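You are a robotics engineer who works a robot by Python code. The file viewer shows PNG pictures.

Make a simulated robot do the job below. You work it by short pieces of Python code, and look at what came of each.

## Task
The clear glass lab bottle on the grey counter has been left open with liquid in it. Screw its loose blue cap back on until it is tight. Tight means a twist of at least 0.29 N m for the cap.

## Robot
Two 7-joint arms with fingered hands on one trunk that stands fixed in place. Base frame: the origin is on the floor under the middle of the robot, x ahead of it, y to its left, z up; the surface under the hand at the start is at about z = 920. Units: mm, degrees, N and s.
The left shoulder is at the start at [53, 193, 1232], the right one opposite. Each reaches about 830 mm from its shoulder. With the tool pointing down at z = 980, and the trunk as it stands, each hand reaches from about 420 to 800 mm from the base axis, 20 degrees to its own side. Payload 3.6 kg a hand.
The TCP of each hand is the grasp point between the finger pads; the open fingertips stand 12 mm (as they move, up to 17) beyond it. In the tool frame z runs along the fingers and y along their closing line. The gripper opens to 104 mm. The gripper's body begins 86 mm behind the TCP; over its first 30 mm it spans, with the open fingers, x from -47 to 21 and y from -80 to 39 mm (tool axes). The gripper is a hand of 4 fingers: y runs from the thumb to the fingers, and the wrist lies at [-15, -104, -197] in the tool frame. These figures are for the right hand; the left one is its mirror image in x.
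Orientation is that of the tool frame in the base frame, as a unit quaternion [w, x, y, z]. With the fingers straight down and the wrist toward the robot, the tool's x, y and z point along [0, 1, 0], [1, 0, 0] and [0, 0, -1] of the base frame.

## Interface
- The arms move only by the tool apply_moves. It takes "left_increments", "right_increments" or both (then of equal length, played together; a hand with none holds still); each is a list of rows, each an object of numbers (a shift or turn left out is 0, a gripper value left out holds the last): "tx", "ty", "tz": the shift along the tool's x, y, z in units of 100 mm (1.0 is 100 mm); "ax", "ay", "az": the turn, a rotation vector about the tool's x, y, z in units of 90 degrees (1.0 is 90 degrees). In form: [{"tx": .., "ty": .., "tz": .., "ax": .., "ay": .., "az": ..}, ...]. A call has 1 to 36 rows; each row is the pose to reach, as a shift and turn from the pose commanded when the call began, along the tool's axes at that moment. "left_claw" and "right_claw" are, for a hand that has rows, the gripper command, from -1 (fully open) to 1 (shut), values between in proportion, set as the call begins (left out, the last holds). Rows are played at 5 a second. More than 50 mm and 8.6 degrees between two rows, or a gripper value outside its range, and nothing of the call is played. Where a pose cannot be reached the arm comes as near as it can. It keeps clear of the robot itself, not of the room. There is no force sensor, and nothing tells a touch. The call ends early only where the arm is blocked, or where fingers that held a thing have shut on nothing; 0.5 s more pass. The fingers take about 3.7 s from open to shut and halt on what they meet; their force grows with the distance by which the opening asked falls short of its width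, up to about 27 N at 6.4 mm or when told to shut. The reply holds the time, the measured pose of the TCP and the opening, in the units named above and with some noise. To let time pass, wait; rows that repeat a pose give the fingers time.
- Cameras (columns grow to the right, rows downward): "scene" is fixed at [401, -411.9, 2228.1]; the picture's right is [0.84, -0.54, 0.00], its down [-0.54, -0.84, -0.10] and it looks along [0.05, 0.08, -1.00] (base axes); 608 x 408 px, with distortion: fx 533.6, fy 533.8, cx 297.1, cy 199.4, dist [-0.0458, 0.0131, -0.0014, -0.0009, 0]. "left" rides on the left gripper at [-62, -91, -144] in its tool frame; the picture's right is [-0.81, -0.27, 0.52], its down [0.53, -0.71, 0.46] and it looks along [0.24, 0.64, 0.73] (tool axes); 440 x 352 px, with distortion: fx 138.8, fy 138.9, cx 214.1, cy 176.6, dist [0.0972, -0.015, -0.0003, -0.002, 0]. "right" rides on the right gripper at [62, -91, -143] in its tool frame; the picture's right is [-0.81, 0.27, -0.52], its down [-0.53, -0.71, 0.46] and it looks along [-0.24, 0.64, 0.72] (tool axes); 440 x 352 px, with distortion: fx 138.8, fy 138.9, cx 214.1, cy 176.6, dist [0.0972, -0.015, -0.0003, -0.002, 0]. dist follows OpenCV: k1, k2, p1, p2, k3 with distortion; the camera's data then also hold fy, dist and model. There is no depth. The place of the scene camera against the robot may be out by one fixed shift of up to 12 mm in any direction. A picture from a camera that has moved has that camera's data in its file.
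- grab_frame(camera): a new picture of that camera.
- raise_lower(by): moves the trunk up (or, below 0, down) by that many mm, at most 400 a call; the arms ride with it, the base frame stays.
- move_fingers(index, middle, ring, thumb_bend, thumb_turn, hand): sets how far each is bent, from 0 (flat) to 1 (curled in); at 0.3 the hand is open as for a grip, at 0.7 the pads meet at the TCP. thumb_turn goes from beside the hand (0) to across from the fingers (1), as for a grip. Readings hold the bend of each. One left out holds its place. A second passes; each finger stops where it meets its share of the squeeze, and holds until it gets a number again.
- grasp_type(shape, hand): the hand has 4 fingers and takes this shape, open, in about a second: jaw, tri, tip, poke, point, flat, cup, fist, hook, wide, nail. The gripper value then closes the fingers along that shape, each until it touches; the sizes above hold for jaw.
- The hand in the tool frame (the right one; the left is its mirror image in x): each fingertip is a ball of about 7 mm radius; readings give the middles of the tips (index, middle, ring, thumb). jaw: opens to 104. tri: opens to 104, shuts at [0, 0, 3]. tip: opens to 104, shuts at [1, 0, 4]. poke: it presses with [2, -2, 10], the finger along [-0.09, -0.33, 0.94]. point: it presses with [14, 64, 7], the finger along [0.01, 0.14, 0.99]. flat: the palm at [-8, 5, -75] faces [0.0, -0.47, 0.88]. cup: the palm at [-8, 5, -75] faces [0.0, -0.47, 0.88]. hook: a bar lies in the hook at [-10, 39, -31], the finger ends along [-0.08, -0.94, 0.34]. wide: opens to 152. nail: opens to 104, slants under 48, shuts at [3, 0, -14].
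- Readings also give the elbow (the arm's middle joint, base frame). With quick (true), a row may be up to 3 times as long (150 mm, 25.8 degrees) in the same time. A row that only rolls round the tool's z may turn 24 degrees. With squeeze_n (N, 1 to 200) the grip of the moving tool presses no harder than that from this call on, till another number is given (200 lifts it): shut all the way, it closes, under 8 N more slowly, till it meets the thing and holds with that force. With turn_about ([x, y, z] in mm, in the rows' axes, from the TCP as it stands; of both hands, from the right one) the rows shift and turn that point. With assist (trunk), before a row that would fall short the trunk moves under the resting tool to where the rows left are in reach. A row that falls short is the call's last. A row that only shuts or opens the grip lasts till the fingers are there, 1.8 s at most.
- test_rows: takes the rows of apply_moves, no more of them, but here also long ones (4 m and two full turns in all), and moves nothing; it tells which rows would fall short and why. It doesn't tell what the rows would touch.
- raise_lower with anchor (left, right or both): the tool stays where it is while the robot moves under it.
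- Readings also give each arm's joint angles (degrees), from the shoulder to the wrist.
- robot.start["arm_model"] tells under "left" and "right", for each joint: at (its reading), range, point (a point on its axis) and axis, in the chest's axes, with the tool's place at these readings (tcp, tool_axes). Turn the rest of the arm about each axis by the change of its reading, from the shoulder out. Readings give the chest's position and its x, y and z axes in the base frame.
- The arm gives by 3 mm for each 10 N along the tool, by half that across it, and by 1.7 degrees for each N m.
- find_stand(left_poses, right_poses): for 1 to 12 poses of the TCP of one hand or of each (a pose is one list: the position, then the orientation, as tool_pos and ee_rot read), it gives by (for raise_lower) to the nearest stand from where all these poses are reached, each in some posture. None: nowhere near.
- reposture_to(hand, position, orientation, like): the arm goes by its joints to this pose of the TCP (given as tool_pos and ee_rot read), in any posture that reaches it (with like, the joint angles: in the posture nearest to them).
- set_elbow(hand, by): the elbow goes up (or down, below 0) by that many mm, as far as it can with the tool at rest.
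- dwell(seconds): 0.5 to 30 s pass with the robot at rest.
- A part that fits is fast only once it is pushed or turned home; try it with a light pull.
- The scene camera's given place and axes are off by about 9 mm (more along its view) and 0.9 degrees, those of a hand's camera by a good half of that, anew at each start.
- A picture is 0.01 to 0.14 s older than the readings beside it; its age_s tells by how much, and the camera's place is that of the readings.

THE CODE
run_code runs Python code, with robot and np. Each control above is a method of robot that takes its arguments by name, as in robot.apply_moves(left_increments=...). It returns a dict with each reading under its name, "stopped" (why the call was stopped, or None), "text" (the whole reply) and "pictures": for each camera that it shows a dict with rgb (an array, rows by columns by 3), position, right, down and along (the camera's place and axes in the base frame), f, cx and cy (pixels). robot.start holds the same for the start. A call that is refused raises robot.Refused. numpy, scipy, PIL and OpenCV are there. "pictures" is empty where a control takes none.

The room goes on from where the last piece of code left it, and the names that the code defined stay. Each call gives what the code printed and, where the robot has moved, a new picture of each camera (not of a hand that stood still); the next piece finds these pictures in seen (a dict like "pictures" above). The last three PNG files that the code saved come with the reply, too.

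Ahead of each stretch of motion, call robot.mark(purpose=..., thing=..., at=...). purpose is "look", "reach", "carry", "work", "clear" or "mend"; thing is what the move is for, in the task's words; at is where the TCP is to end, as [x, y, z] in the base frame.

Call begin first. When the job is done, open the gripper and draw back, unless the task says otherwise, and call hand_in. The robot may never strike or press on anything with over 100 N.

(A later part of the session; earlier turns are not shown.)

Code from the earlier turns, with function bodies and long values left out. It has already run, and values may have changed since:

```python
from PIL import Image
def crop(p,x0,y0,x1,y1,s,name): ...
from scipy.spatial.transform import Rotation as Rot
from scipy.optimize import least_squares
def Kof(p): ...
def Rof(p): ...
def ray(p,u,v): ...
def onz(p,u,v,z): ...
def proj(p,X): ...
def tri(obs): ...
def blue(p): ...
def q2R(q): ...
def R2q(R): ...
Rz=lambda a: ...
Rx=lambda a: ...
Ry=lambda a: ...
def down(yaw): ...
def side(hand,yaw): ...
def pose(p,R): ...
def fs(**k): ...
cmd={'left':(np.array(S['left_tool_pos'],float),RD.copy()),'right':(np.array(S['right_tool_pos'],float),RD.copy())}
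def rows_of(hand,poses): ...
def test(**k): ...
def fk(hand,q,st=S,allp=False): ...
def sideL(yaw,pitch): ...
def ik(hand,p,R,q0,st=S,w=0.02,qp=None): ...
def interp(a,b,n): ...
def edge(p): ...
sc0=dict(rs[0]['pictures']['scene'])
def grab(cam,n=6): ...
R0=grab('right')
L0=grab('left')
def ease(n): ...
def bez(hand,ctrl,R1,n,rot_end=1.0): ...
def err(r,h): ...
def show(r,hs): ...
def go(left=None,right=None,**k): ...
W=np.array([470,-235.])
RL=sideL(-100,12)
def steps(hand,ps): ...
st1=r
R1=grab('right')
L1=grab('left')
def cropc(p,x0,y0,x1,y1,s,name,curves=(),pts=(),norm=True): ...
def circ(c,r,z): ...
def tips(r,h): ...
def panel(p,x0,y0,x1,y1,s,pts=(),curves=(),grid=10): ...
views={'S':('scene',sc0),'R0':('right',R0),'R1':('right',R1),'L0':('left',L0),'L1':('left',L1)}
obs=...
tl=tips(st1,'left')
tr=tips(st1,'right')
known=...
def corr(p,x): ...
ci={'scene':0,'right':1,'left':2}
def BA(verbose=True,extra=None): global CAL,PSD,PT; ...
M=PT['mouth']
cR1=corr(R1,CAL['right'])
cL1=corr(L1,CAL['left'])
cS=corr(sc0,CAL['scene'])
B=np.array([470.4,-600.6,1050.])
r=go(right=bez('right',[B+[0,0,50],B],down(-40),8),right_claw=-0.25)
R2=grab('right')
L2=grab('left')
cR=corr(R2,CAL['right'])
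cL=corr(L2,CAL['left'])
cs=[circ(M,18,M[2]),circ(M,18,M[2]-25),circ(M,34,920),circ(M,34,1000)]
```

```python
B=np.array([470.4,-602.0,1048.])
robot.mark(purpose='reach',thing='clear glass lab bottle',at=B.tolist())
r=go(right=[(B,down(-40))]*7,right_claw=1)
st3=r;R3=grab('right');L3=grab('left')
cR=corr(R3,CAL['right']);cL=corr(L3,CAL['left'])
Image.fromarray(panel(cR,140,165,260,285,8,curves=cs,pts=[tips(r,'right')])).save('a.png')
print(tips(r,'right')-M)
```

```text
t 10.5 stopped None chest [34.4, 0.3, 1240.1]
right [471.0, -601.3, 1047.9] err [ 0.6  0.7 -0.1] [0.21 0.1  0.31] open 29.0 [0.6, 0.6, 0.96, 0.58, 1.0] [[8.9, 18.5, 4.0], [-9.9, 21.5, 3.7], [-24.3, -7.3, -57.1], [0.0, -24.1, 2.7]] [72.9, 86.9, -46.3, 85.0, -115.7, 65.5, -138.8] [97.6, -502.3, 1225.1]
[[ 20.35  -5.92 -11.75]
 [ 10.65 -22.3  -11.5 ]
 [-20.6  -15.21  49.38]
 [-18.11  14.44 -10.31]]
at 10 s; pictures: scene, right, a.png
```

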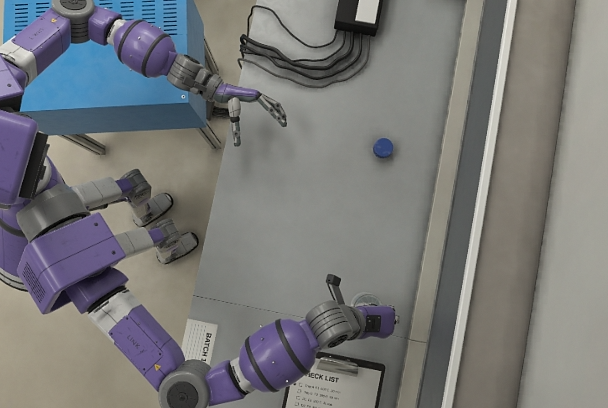

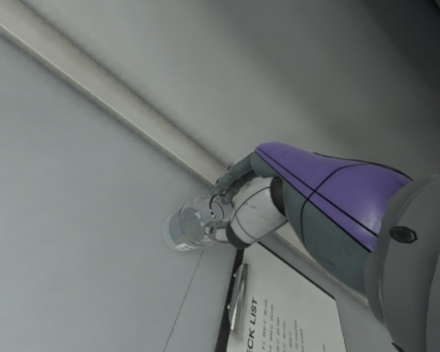

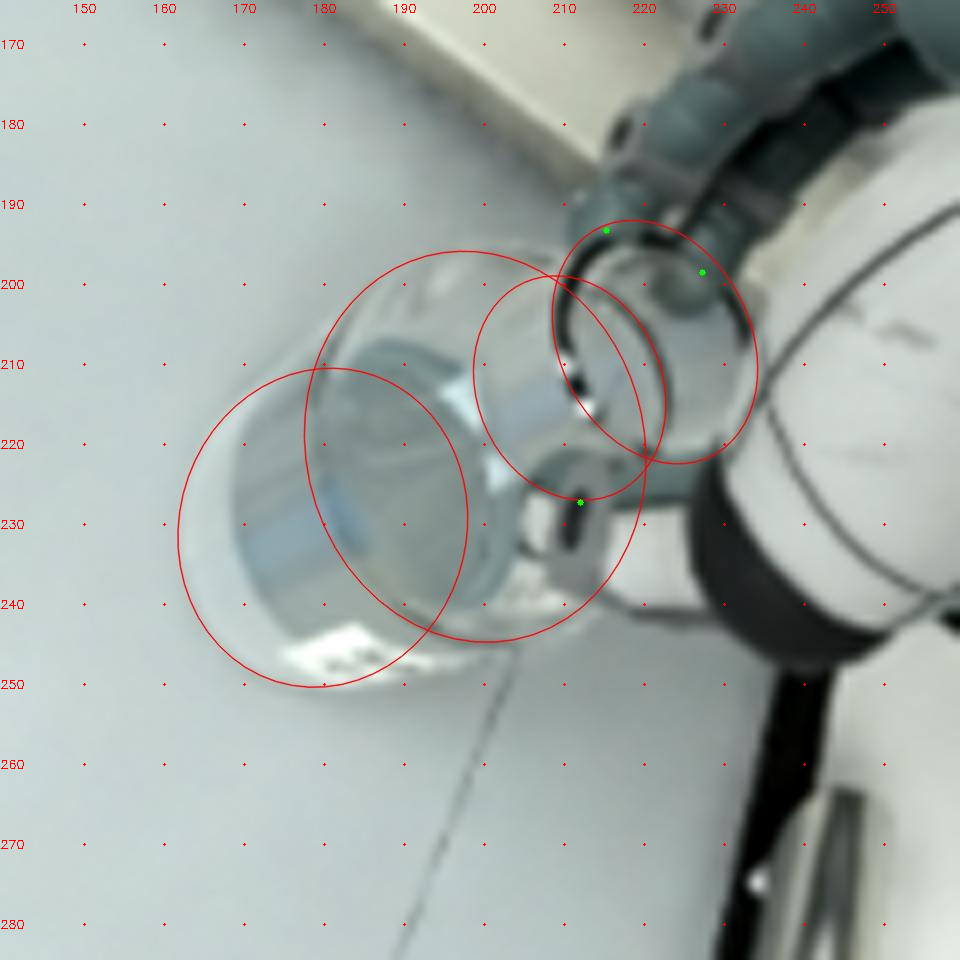

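```python
Wt=np.r_[W,B[2]]
robot.mark(purpose='carry',thing='clear glass lab bottle',at=Wt.tolist())
def rel(r,h,X): return (np.array(X)-r[h+'_tool_pos'])@q2R(r[h+'_ee_rot'])
def ab(r,h,X): return np.array(X)@q2R(r[h+'_ee_rot']).T+r[h+'_tool_pos']
cs_t=[rel(st3,'right',c) for c in cs]
r=go(right=bez('right',[B+[0,0,18],B+[0,10,28]],down(-40),5))
R4=grab('right');L4=grab('left');cR=corr(R4,CAL['right']);cL=corr(L4,CAL['left'])
c2=[ab(r,'right',c) for c in cs_t]
Image.fromarray(np.hstack([panel(cR,150,175,250,265,8,curves=c2),panel(cL,262,165,352,255,8,curves=c2)])).save('a.png')
print(test(right=bez('right',[[470,-500,1090],Wt+[0,0,45],Wt+[0,0,8]],down(-30),18)))
```

```text
t 11.9 stopped None chest [34.5, -0.1, 1240.1]
right [471.0, -591.6, 1076.8] err [0.6 0.4 0.8] [0.06 0.15 0.31] open 24.4 [0.61, 0.6, 1.0, 0.57, 1.0] [[8.9, 18.5, 4.0], [-9.9, 21.5, 3.7], [-24.5, -5.0, -66.0], [0.5, -23.4, 3.0]] [75.6, 86.5, -43.7, 86.7, -116.1, 71.2, -139.3] [95.7, -503.2, 1228.3]
every row is in reach
right fingertips at the last pose, as now bent (base frame): [[491.0, -236.0, 1053.0], [484.0, -252.0, 1053.0], [454.0, -253.0, 1123.0], [451.0, -223.0, 1054.0]]
at 12 s; pictures: scene, right, a.png
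```

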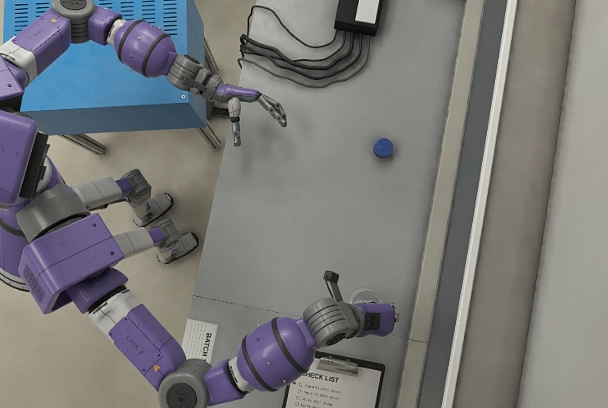

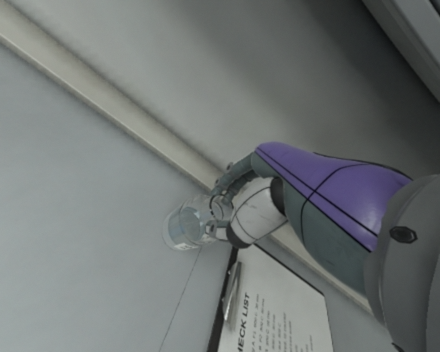

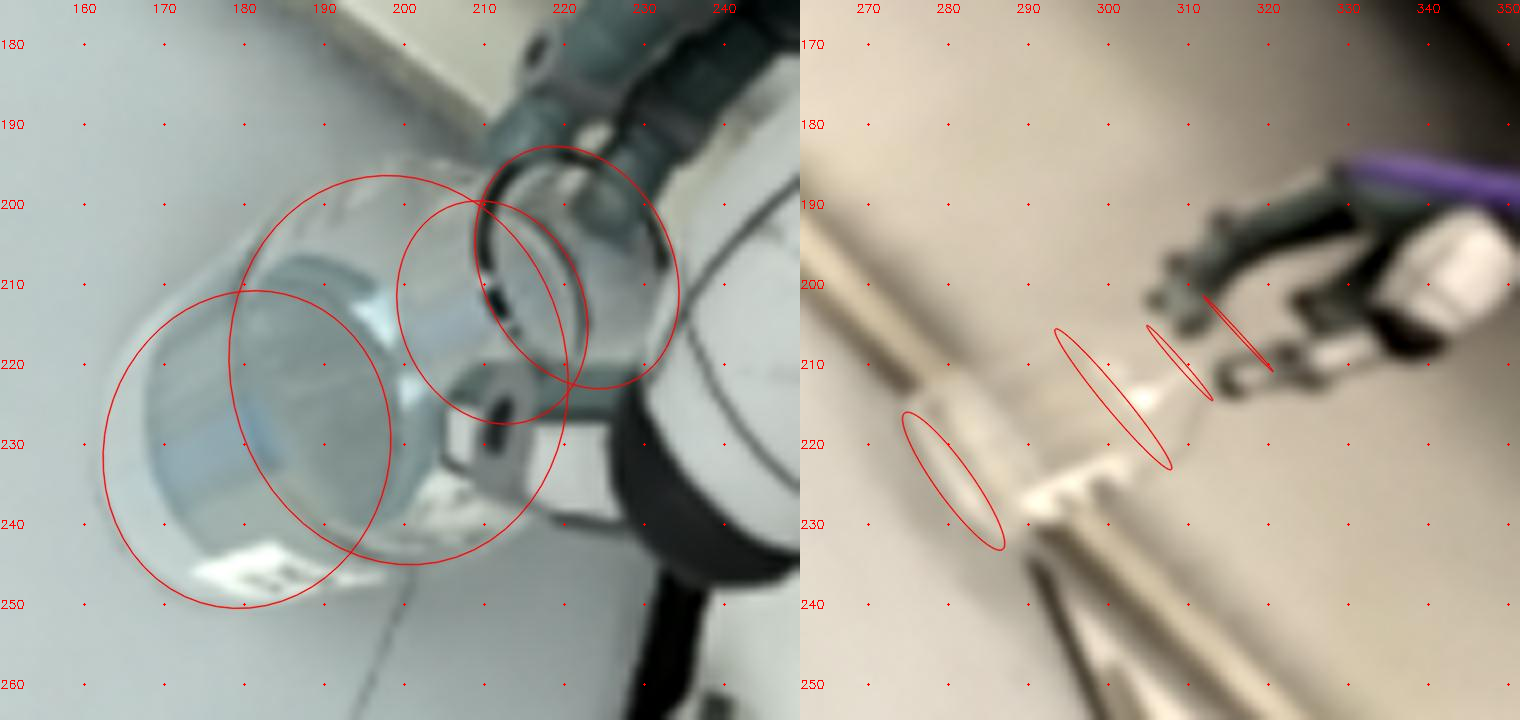

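```python
Wt=np.r_[W,1048.]
robot.mark(purpose='carry',thing='clear glass lab bottle',at=Wt.tolist())
pr=bez('right',[[470,-480,1090],Wt+[0,0,45],Wt+[0,0,25],Wt],down(-30),22,rot_end=.8)
print(steps('right',pr))
r=go(right=pr)
st5=r;R5=grab('right');L5=grab('left');cR=corr(R5,CAL['right']);cL=corr(L5,CAL['left'])
c2=[ab(r,'right',c) for c in cs_t]
Image.fromarray(panel(cR,150,175,250,265,8,curves=c2)).save('a.png')
Image.fromarray(panel(cL,195,135,345,275,7,curves=c2,pts=[tips(r,'right'),tips(r,'left')])).save('b.png')
```

```text
(np.float64(38.2297972923048), np.float64(0.8894677392080451))
t 16.4 stopped None chest [34.6, 0.1, 1239.8]
right [471.1, -234.3, 1048.5] err [1.1 0.7 0.5] [ 0.27 -0.24  0.  ] open 24.3 [0.61, 0.6, 1.0, 0.57, 1.0] [[8.9, 18.5, 4.0], [-8.7, 20.5, 3.5], [-24.5, -5.0, -66.0], [0.5, -23.4, 3.0]] [91.3, 57.4, -62.9, 127.3, -131.4, 105.1, -92.9] [237.9, -440.6, 1181.1]
at 16 s; pictures: scene, right, a.png, b.png
```

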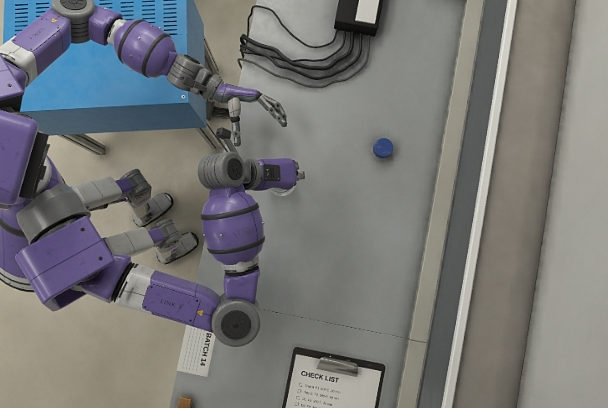

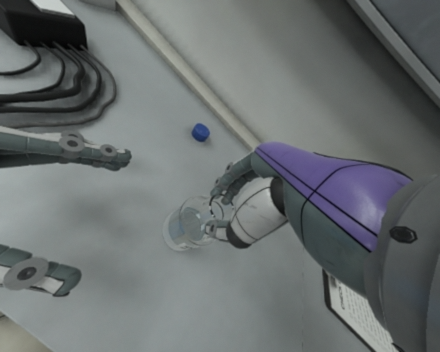

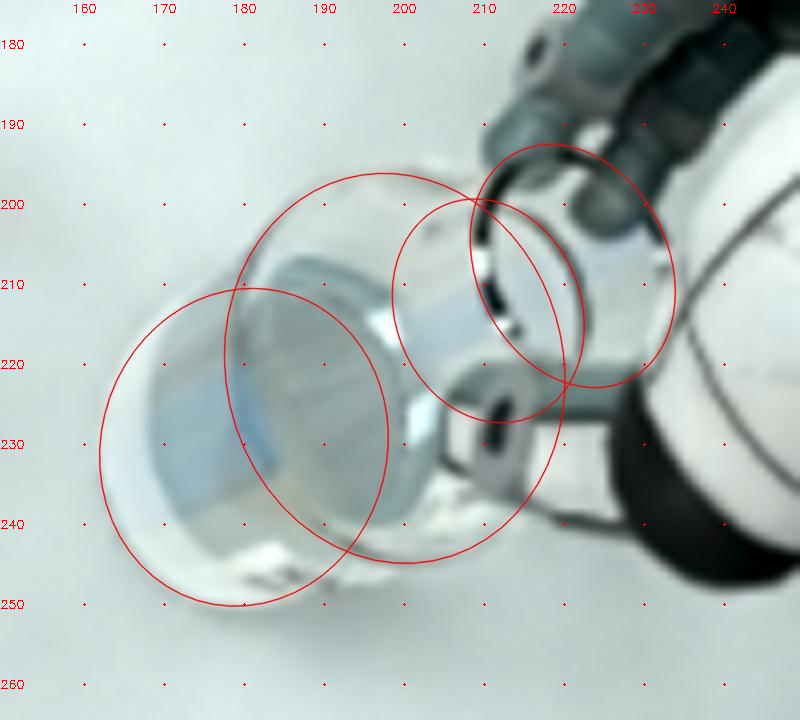

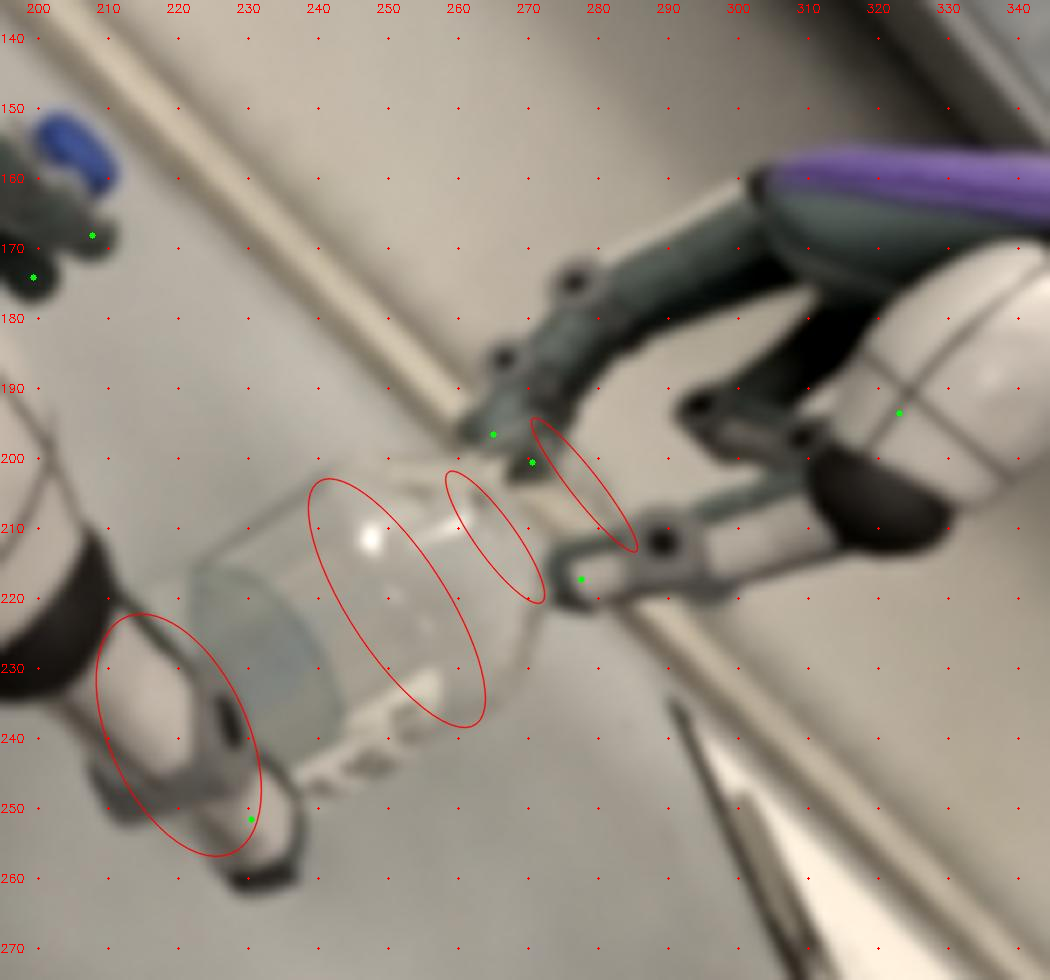

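```python
Mw=ab(st5,'right',rel(st3,'right',M));print(Mw)
hz=RL[:,2].copy();hz[2]=0;hz/=np.linalg.norm(hz)
Lg=np.r_[Mw[:2],983]+hz*3
pl=bez('left',[Lg-RL[:,2]*40,Lg],RL,9)
q=st5['left_joint angles']
for p_,R_ in pl: q,e=ik('left',p_,R_,q)
print(q,e,fk('left',q,allp=True)[2])
t=test(left=pl);print(t)
if t.startswith('every'):
    robot.mark(purpose='reach',thing='clear glass lab bottle',at=Lg.tolist())
    r=go(left=pl,right=[cmd['right']]*9,right_claw=-0.4)
    st6=r;R6=grab('right');L6=grab('left');cR=corr(R6,CAL['right']);cL=corr(L6,CAL['left'])
    def bot(M): return [circ(M,18,M[2]),circ(M,18,M[2]-25),circ(M,34,920),circ(M,34,1000)]
    Image.fromarray(panel(cR,120,165,260,285,8,curves=bot(Mw),pts=[tips(r,'right'),tips(r,'left')])).save('a.png')
    Image.fromarray(panel(cL,170,125,345,285,6,curves=bot(Mw),pts=[tips(r,'right'),tips(r,'left')])).save('b.png')
    Image.fromarray(panel(cR,180,115,220,150,20,curves=[circ(PT['cap'],23.5,920),circ(PT['cap'],23.5,944)])).save('c.png')
```

```text
[ 470.46 -233.43 1056.2 ]
[  63.98   12.22  -70.     89.41 -154.03   14.47  -79.76] 0.00013218646850494 [array([  52.81,  124.81, 1232.75]), array([  52.78,  192.81, 1232.75]), array([ 114.14,  212.61, 1164.93]), array([ 268.56,  232.15, 1008.94]), array([323.91, 154.2 , 994.7 ]), array([ 401.08,  -25.14, 1009.25]), array([ 426.22,  -73.27, 1000.14])]
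every row is in reach
left fingertips at the last pose, as now bent (base frame): [[526.0, -250.0, 988.0], [528.0, -248.0, 971.0], [530.0, -240.0, 955.0], [412.0, -228.0, 982.0]]
t 18.5 stopped None chest [34.3, 0.1, 1240.2]
left [470.4, -236.4, 983.9] err [ 0.47 -0.01  0.9 ] [ 0.09 -0.02  0.2 ] open 103.7 [0.3, 0.3, 0.3, 0.3, 0.97] [[-5.9, 58.2, 2.5], [11.2, 58.5, 3.4], [27.9, 59.7, 0.1], [-0.1, -59.3, 1.2]] [60.2, 10.8, -64.9, 89.9, -146.0, 17.1, -92.3] [257.2, 224.8, 997.4]
right [470.9, -233.5, 1048.4] err [0.9 1.5 0.4] [-0.1  -0.06 -0.1 ] open 75.3 [0.42, 0.42, 0.95, 0.41, 0.99] [[8.7, 42.7, 4.6], [-9.0, 43.1, 4.4], [-24.3, -6.8, -55.3], [-0.3, -44.9, 2.6]] [91.3, 57.1, -63.3, 127.2, -131.6, 105.5, -93.0] [239.5, -440.7, 1176.8]
at 19 s; pictures: scene, right, left, a.png, b.png, c.png
```

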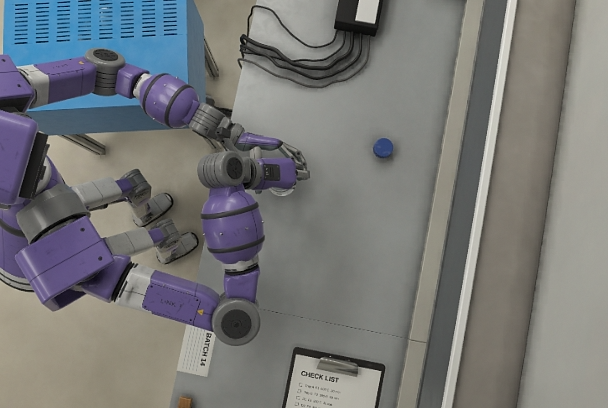

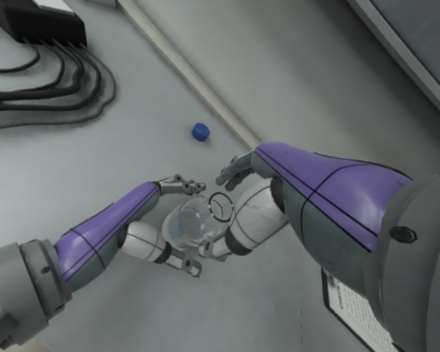

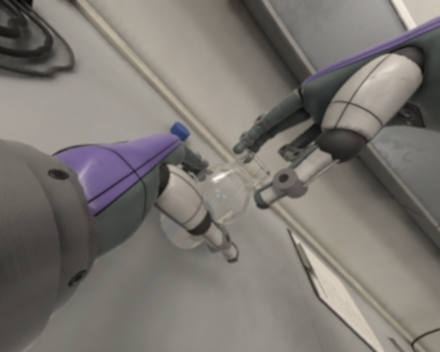

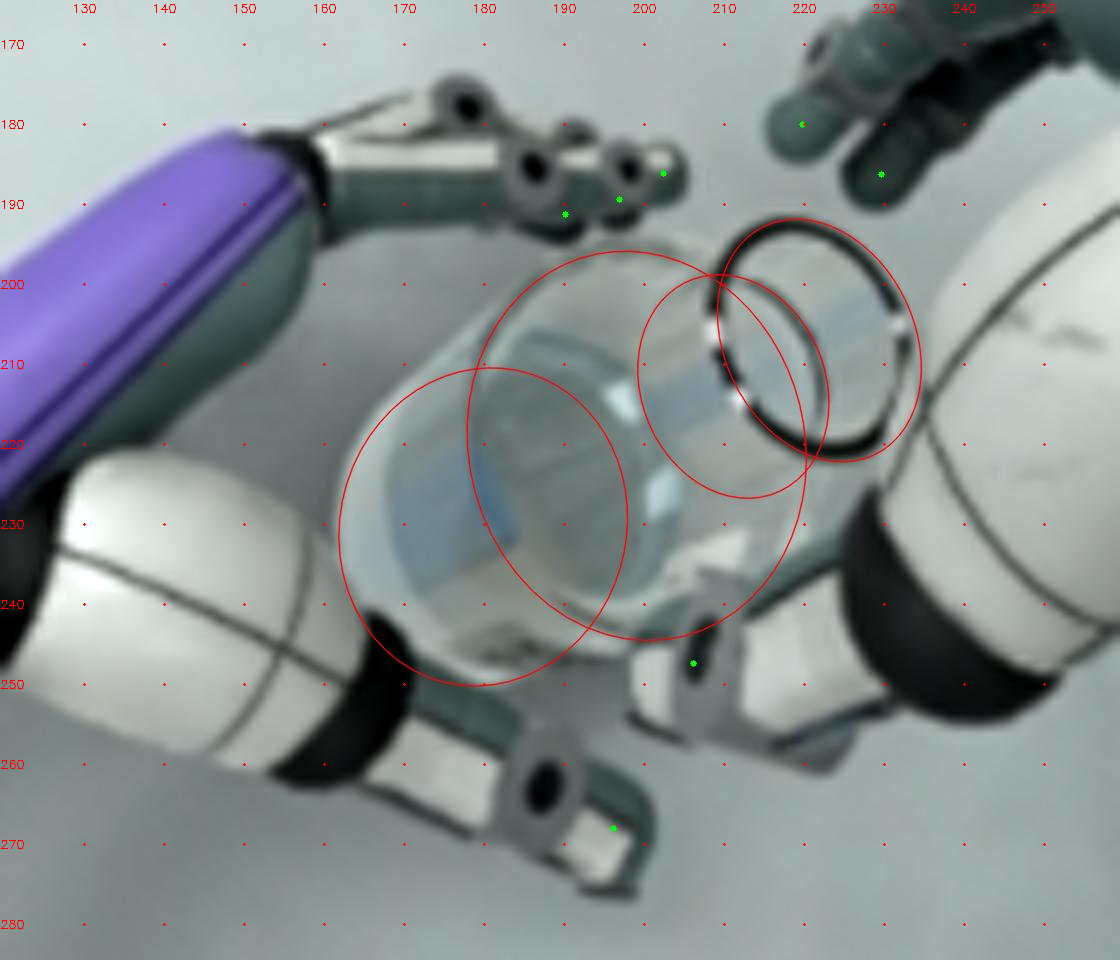

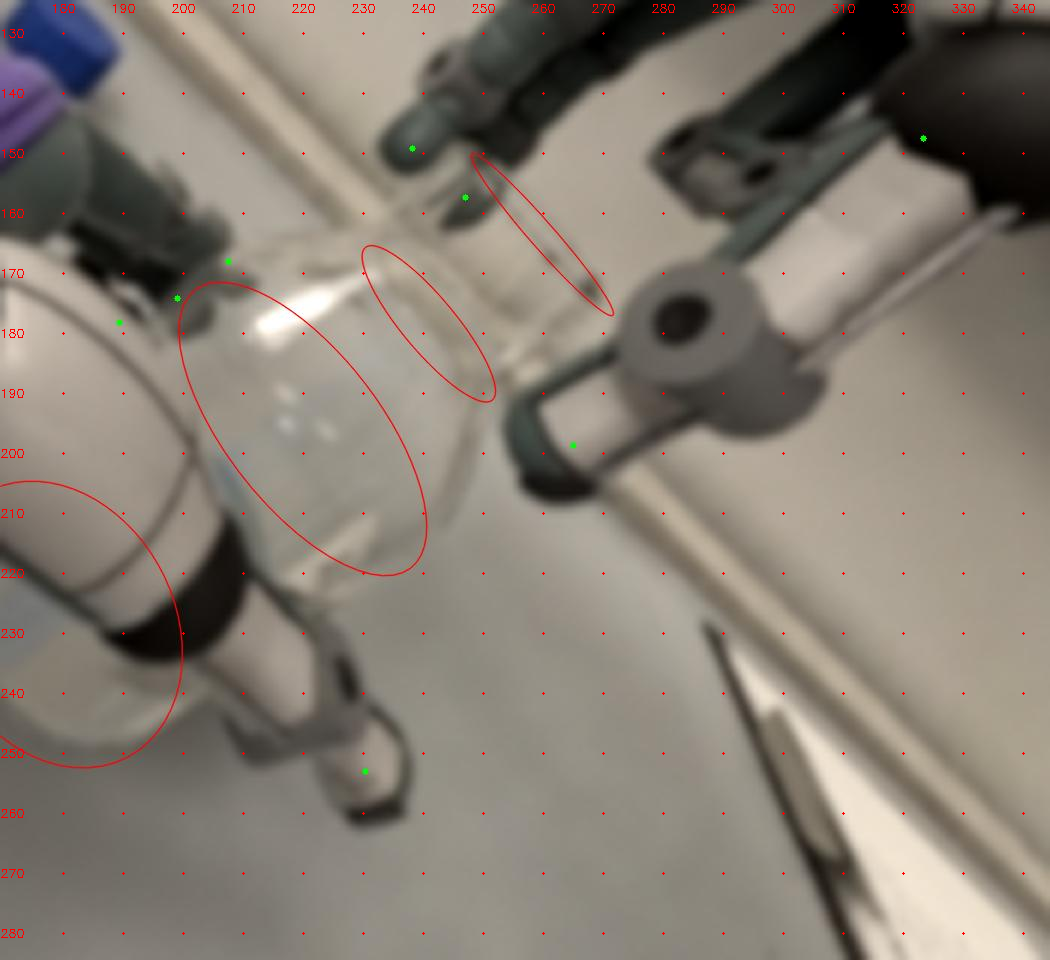

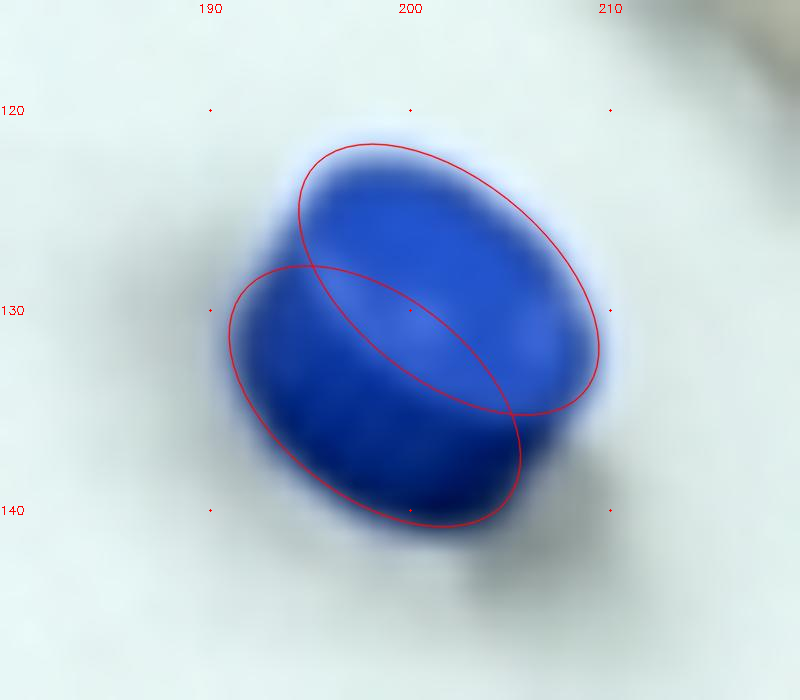

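```python
C=np.array([729,-302.3,936.5])
p0=cmd['right'][0]
pr=bez('right',[p0+[0,0,70],p0+[20,0,90],C+[0,0,170],C+[0,0,100],C+[0,0,45]],down(-17),18)
print(steps('right',pr),np.array([p for p,_ in pr[:8]])-p0)
t=test(right=pr+[(C,down(-17))]);print(t)
if t.startswith('every'):
    robot.mark(purpose='reach',thing='blue cap',at=C.tolist())
    r=go(left=[cmd['left']]*18,right=pr,left_claw=1)
    st7=r;R7=grab('right');L7=grab('left');S7=grab('scene');cR=corr(R7,CAL['right']);cL=corr(L7,CAL['left']);cS=corr(S7,CAL['scene'])
    Image.fromarray(panel(cR,160,180,240,260,10,curves=[circ(C,23.5,920),circ(C,23.5,943)],pts=[tips(r,'right')])).save('a.png')
    Image.fromarray(panel(cL,170,135,300,265,7,curves=bot(Mw),pts=[tips(r,'left')])).save('b.png')
    Image.fromarray(panel(cS,240,140,320,215,10,curves=bot(Mw),pts=[tips(r,'left')])).save('c.png')
```

```text
(np.float64(43.31178919351906), np.float64(1.1287131548350509)) [[  0.01  -0.     2.63]
 [  0.23  -0.02  10.1 ]
 [  1.43  -0.18  21.2 ]
 [  5.34  -0.9   34.09]
 [ 14.62  -2.88  46.56]
 [ 32.08  -6.97  56.32]
 [ 59.24 -13.69  61.44]
 [ 95.08 -22.91  60.62]]
every row is in reach
right fingertips at the last pose, as now bent (base frame): [[773.0, -305.0, 933.0], [769.0, -323.0, 933.0], [716.0, -323.0, 992.0], [687.0, -288.0, 934.0]]
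t 22.4 stopped None chest [34.1, 0.2, 1240.2]
left [470.3, -236.4, 983.9] err [ 0.37 -0.01  0.9 ] [ 0.08 -0.14  0.3 ] open 54.8 [0.46, 0.45, 0.46, 0.53, 1.0] [[-6.4, 38.0, 3.7], [11.3, 39.5, 3.8], [27.2, 38.8, -0.2], [-0.3, -37.6, 3.2]] [60.2, 10.8, -64.9, 89.9, -146.2, 17.0, -92.3] [257.2, 224.8, 997.4]
right [729.3, -301.2, 981.2] err [ 0.3  1.1 -0.3] [-0.16  0.02  0.01] open 75.4 [0.42, 0.42, 0.95, 0.41, 0.99] [[8.7, 42.7, 4.6], [-9.0, 43.1, 4.4], [-24.3, -6.8, -55.3], [-0.3, -44.9, 2.6]] [98.4, 27.5, -65.8, 41.5, -130.2, 60.3, -147.6] [337.0, -314.0, 1177.9]
at 22 s; pictures: scene, right, left, a.png, b.png, c.png
```

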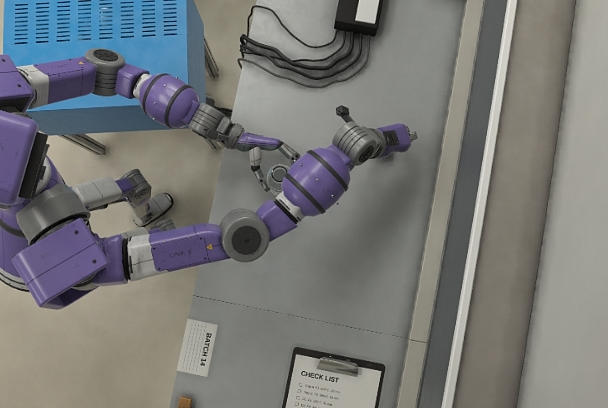

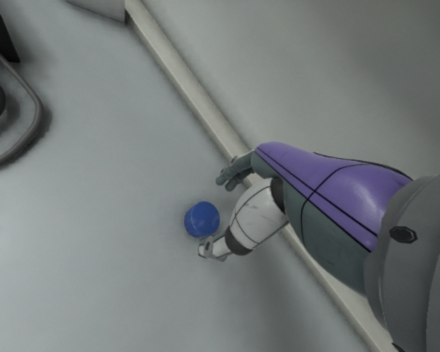

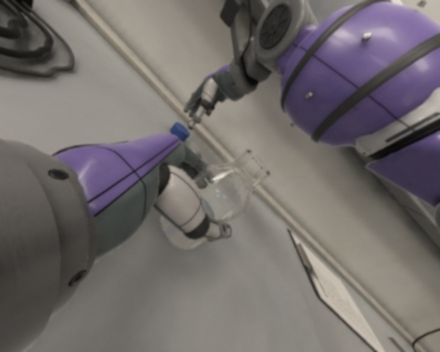

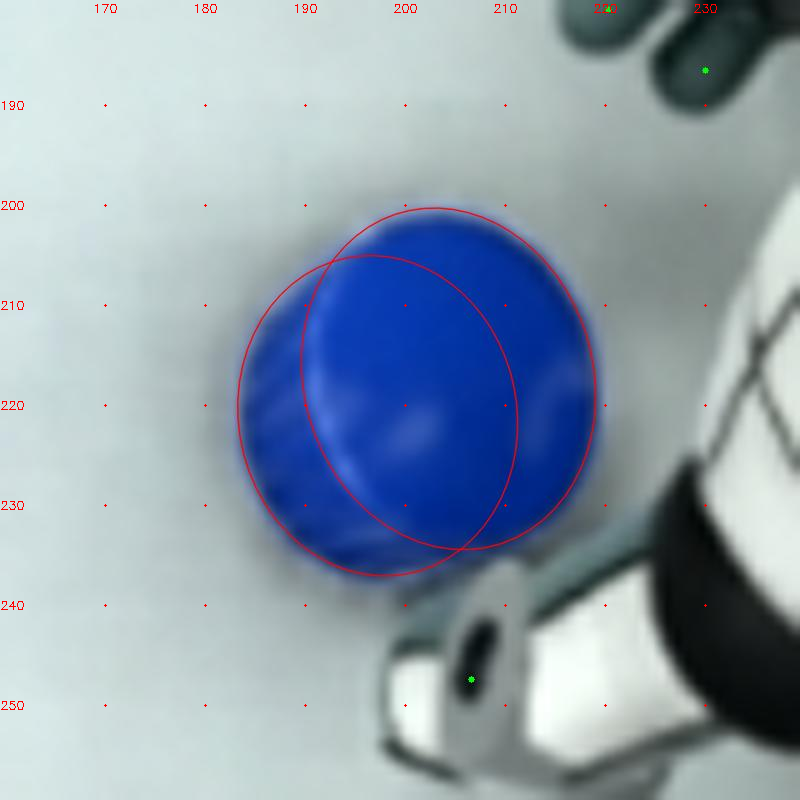

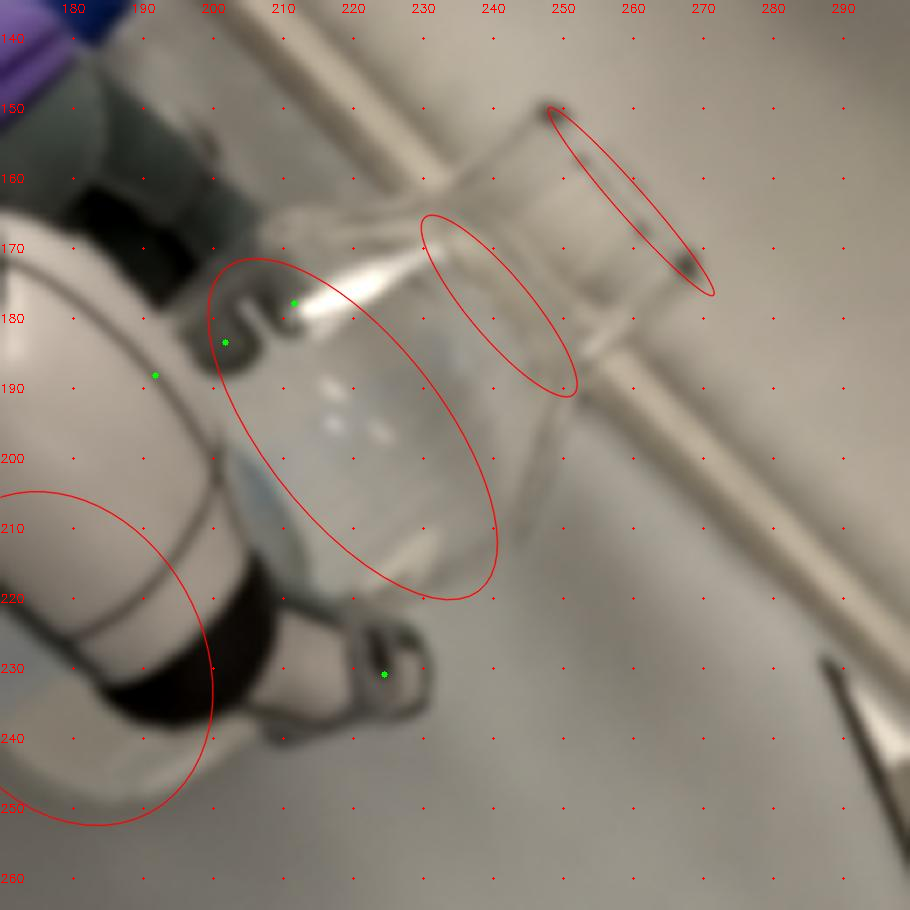

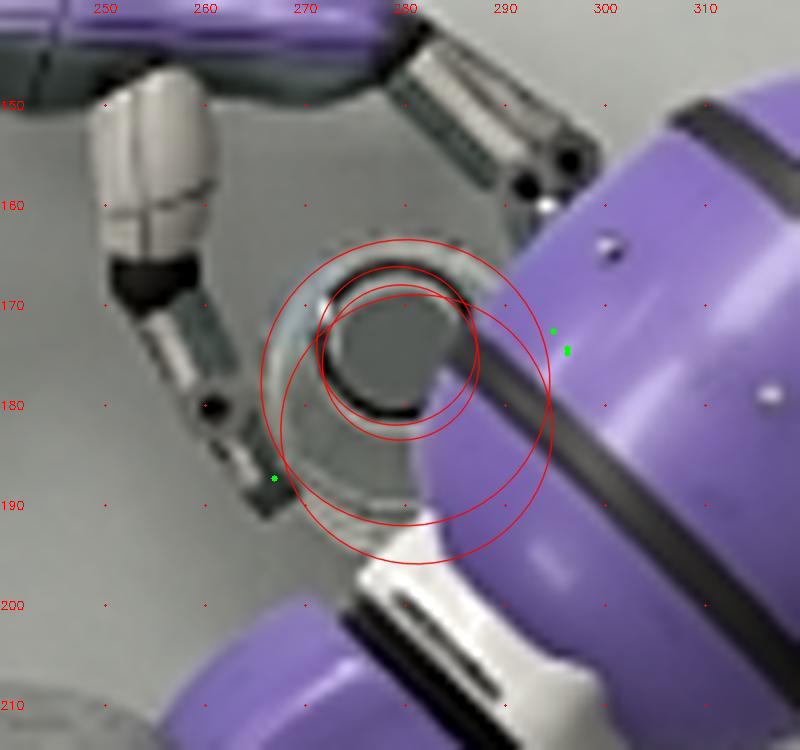

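```python
Cg=np.array([728.3,-303.3,936.0])
robot.mark(purpose='reach',thing='blue cap',at=Cg.tolist())
r=go(right=bez('right',[Cg+[0,0,20],Cg],down(-17),6))
st8=r;R8=grab('right');cR=corr(R8,CAL['right'])
capc=[circ(C,23.3,920),circ(C,23.3,942.5)]
a=panel(cR,175,170,255,260,9,curves=capc,pts=[tips(r,'right')])
if not r['stopped'] and np.linalg.norm(np.array(r['right_tool_pos'])-C)<2.5:
    r=go(right=[cmd['right']]*7,right_claw=1)
    st9=r;R9=grab('right');cR=corr(R9,CAL['right'])
    a=np.hstack([a,panel(cR,175,170,255,260,9,curves=capc,pts=[tips(r,'right')])])
Image.fromarray(a).save('a.png')
```

```text
t 24.3 stopped None chest [34.1, 0.2, 1240.2]
right [728.6, -301.7, 937.0] err [0.3 1.6 1. ] [-0.16  0.02  0.01] open 75.4 [0.42, 0.42, 0.95, 0.41, 0.99] [[8.7, 42.7, 4.6], [-9.0, 43.1, 4.4], [-24.3, -6.8, -55.3], [-0.3, -44.9, 2.6]] [95.0, 25.8, -66.6, 37.5, -130.6, 54.8, -147.6] [336.9, -305.4, 1158.7]
t 27.6 stopped None chest [34.1, 0.2, 1240.2]
right [728.5, -301.9, 937.1] err [0.2 1.4 1.1] [-0.16  0.02  0.01] open 34.4 [0.59, 0.58, 1.0, 0.55, 1.0] [[7.7, 22.4, 4.0], [-9.8, 22.3, 4.0], [-25.3, -4.9, -64.9], [0.3, -31.1, 3.5]] [95.0, 25.8, -66.6, 37.6, -130.6, 54.8, -147.6] [336.9, -305.4, 1158.7]
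at 28 s; pictures: scene, right, a.png
```

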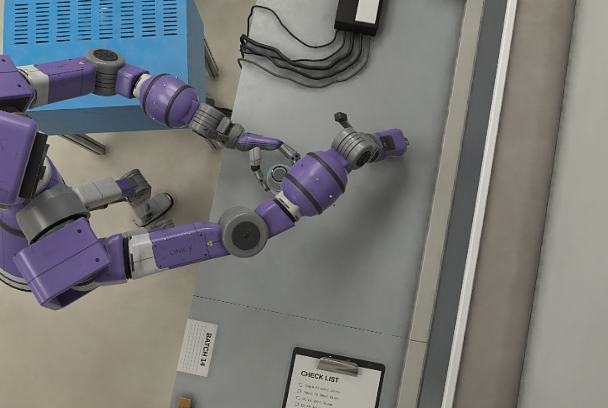

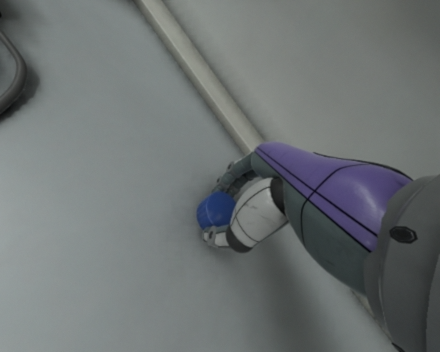

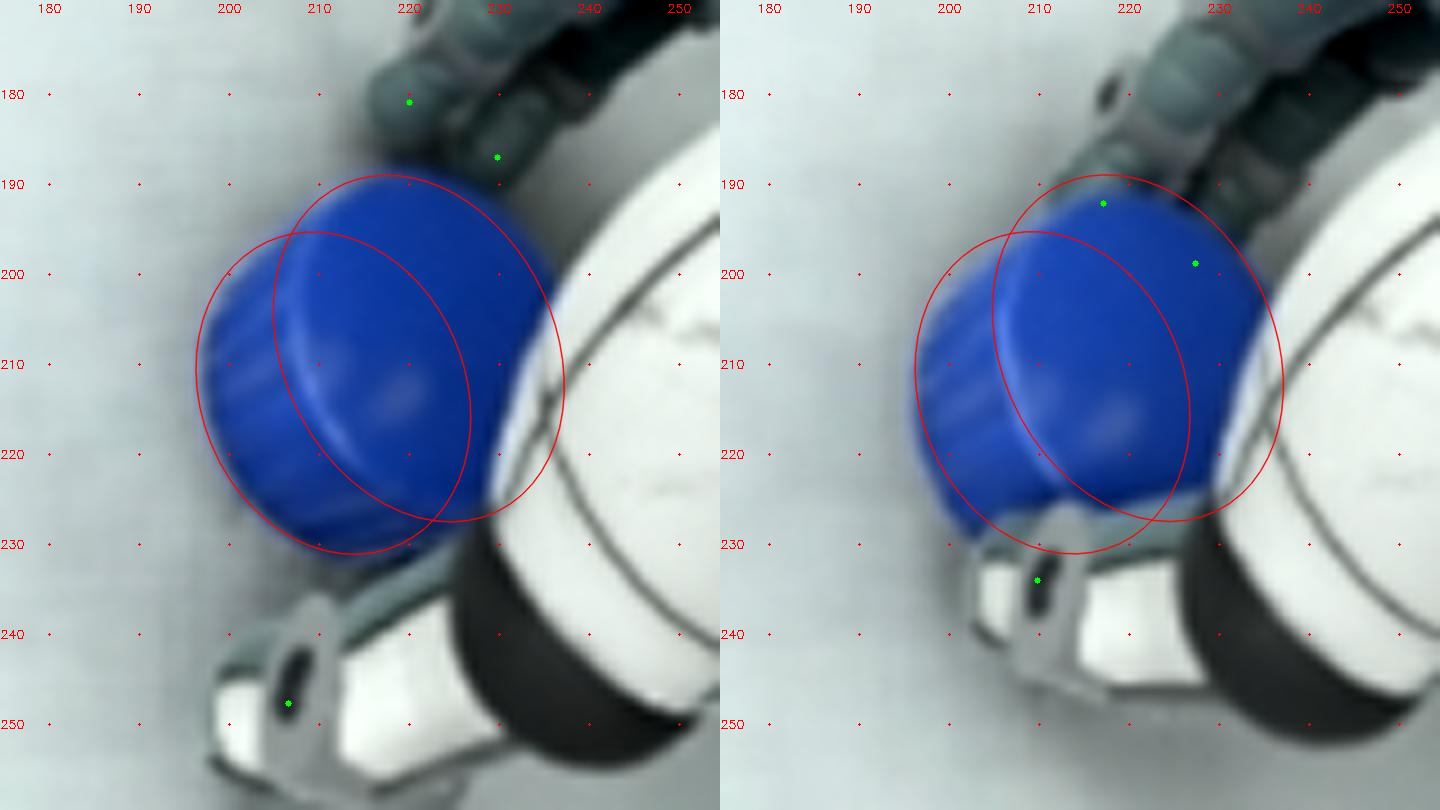

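```python
def carry(y0,n=18):
    H=np.r_[Mw[:2]+[0.5,1.3],1088]-down(y0)@np.array([-1,-3.5,0]); p0=cmd['right'][0]
    return bez('right',[p0+[0,0,80],p0+[-30,10,200],H+[60,-15,70],H+[0,0,30],H],down(y0),n)
for y0 in (25,30,35,40,45,50):
    pr=carry(y0,8)
    ps=pr+[(np.r_[Mw[:2],1054],down(a)) for a in np.arange(y0,-331,-15)]
    print(y0,test(right=ps[:36]).split('\n')[0])
print(np.array([p for p,_ in carry(30)]))
```

```text
25 right hand would fall short: row 24, 25, 26, 27, 28, 29, 30, 31, 32 (row 24: joint 7 at its end (1 is at the shoulder); short by 2.0 mm and 123.0 degrees; another posture of the arm reaches the last pose; with assist the robot looks for a place from which the rows are in reach)
30 right hand would fall short: row 25, 26, 27, 28, 29, 30, 31, 32 (row 25: joint 7 at its end (1 is at the shoulder); short by 1.0 mm and 112.0 degrees; another posture of the arm reaches the last pose; with assist the robot looks for a place from which the rows are in reach)
35 right hand would fall short: row 25, 26, 27, 28, 29, 30, 31, 32, 33 (row 25: joint 7 at its end (1 is at the shoulder); short by 2.0 mm and 117.0 degrees; another posture of the arm reaches the last pose; with assist the robot looks for a place from which the rows are in reach)
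40 right hand would fall short: row 8, 9, 25, 26, 27, 28, 29, 30, 31, 32, 33 (row 8: joint 7 at its end (1 is at the shoulder); short by 6.0 mm and 2.0 degrees; another posture of the arm reaches the last pose; with assist the robot looks for a place from which the rows are in reach)
45 right hand would fall short: row 7, 8, 9, 26, 27, 28, 29, 30, 31, 32, 33 (row 7: joint 7 at its end (1 is at the shoulder); short by 19.0 mm and 6.0 degrees; another posture of the arm reaches the last pose; with assist the robot looks for a place from which the rows are in reach)
50 right hand would fall short: row 6, 7, 8, 9, 10, 26, 27, 28, 29, 30, 31, 32, 33, 34 (row 6: joint 7 at its end (1 is at the shoulder); short by 34.0 mm and 7.0 degrees; another posture of the arm reaches the last pose; with assist the robot looks for a place from which the rows are in reach)
[[ 728.28 -303.29  939.06]
 [ 728.   -303.2   948.39]
 [ 726.67 -302.77  964.19]
 [ 722.83 -301.56  986.22]
 [ 714.4  -298.95 1013.2 ]
 [ 699.29 -294.34 1042.7 ]
 [ 676.26 -287.42 1071.41]
 [ 645.77 -278.37 1095.91]
 [ 610.27 -267.97 1113.56]
 [ 573.65 -257.38 1123.17]
 [ 540.15 -247.83 1125.17]
 [ 513.05 -240.23 1121.34]
 [ 493.85 -234.94 1114.09]
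 [ 482.16 -231.79 1105.8 ]
 [ 476.29 -230.24 1098.28]
 [ 474.04 -229.66 1092.59]
 [ 473.52 -229.53 1089.14]
 [ 473.49 -229.52 1088.  ]]
at 28 s; pictures: scene
```

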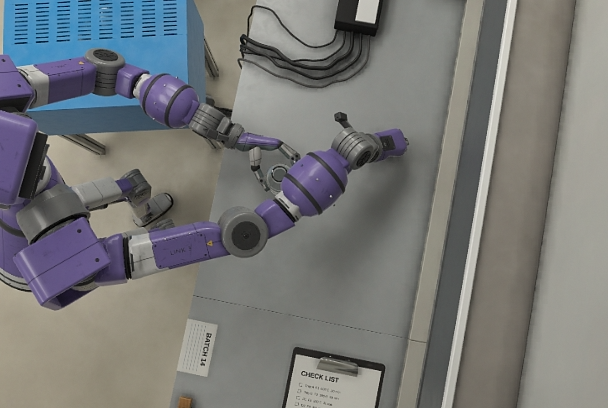

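```python
pr=carry(30,18);print(steps('right',pr))
t=test(right=pr);print(t)
if t.startswith('every'):
    robot.mark(purpose='carry',thing='blue cap',at=pr[-1][0].tolist())
    r=go(right=pr)
    st10=r;R10=grab('right');L10=grab('left');cR=corr(R10,CAL['right']);cL=corr(L10,CAL['left'])
    def capt(c,zb=17,h=22.5,rr=23.2): return [circ(c,rr,zb),circ(c,rr,zb-h)]
    cc=[ab(r,'right',c) for c in capt([-1,-3.5])]
    Image.fromarray(np.hstack([panel(cR,165,170,255,260,9,curves=cc+bot(Mw)[:1]),panel(cR,165,170,255,260,9)])).save('a.png')
    Image.fromarray(np.hstack([panel(cL,220,105,320,205,8,curves=cc+bot(Mw)[:1],pts=[tips(r,'right')]),panel(cL,220,105,320,205,8)])).save('b.png')
```

```text
(np.float64(40.993170218635576), np.float64(4.080732175172871))
every row is in reach
right fingertips at the last pose, as now bent (base frame): [[489.0, -211.0, 1085.0], [499.0, -226.0, 1085.0], [482.0, -253.0, 1154.0], [447.0, -244.0, 1086.0]]
t 31.7 stopped None chest [35.5, -0.1, 1239.0]
right [473.7, -228.4, 1087.9] err [ 0.21  1.12 -0.1 ] [ 0.26 -0.02 -0.  ] open 33.2 [0.59, 0.58, 1.0, 0.55, 1.0] [[7.7, 22.4, 4.0], [-9.2, 23.7, 3.9], [-24.8, -3.7, -66.3], [0.5, -30.8, 2.4]] [90.2, 69.2, -53.7, 118.7, -99.8, 72.0, -162.5] [182.6, -476.7, 1199.5]
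at 32 s; pictures: scene, right, a.png, b.png
```

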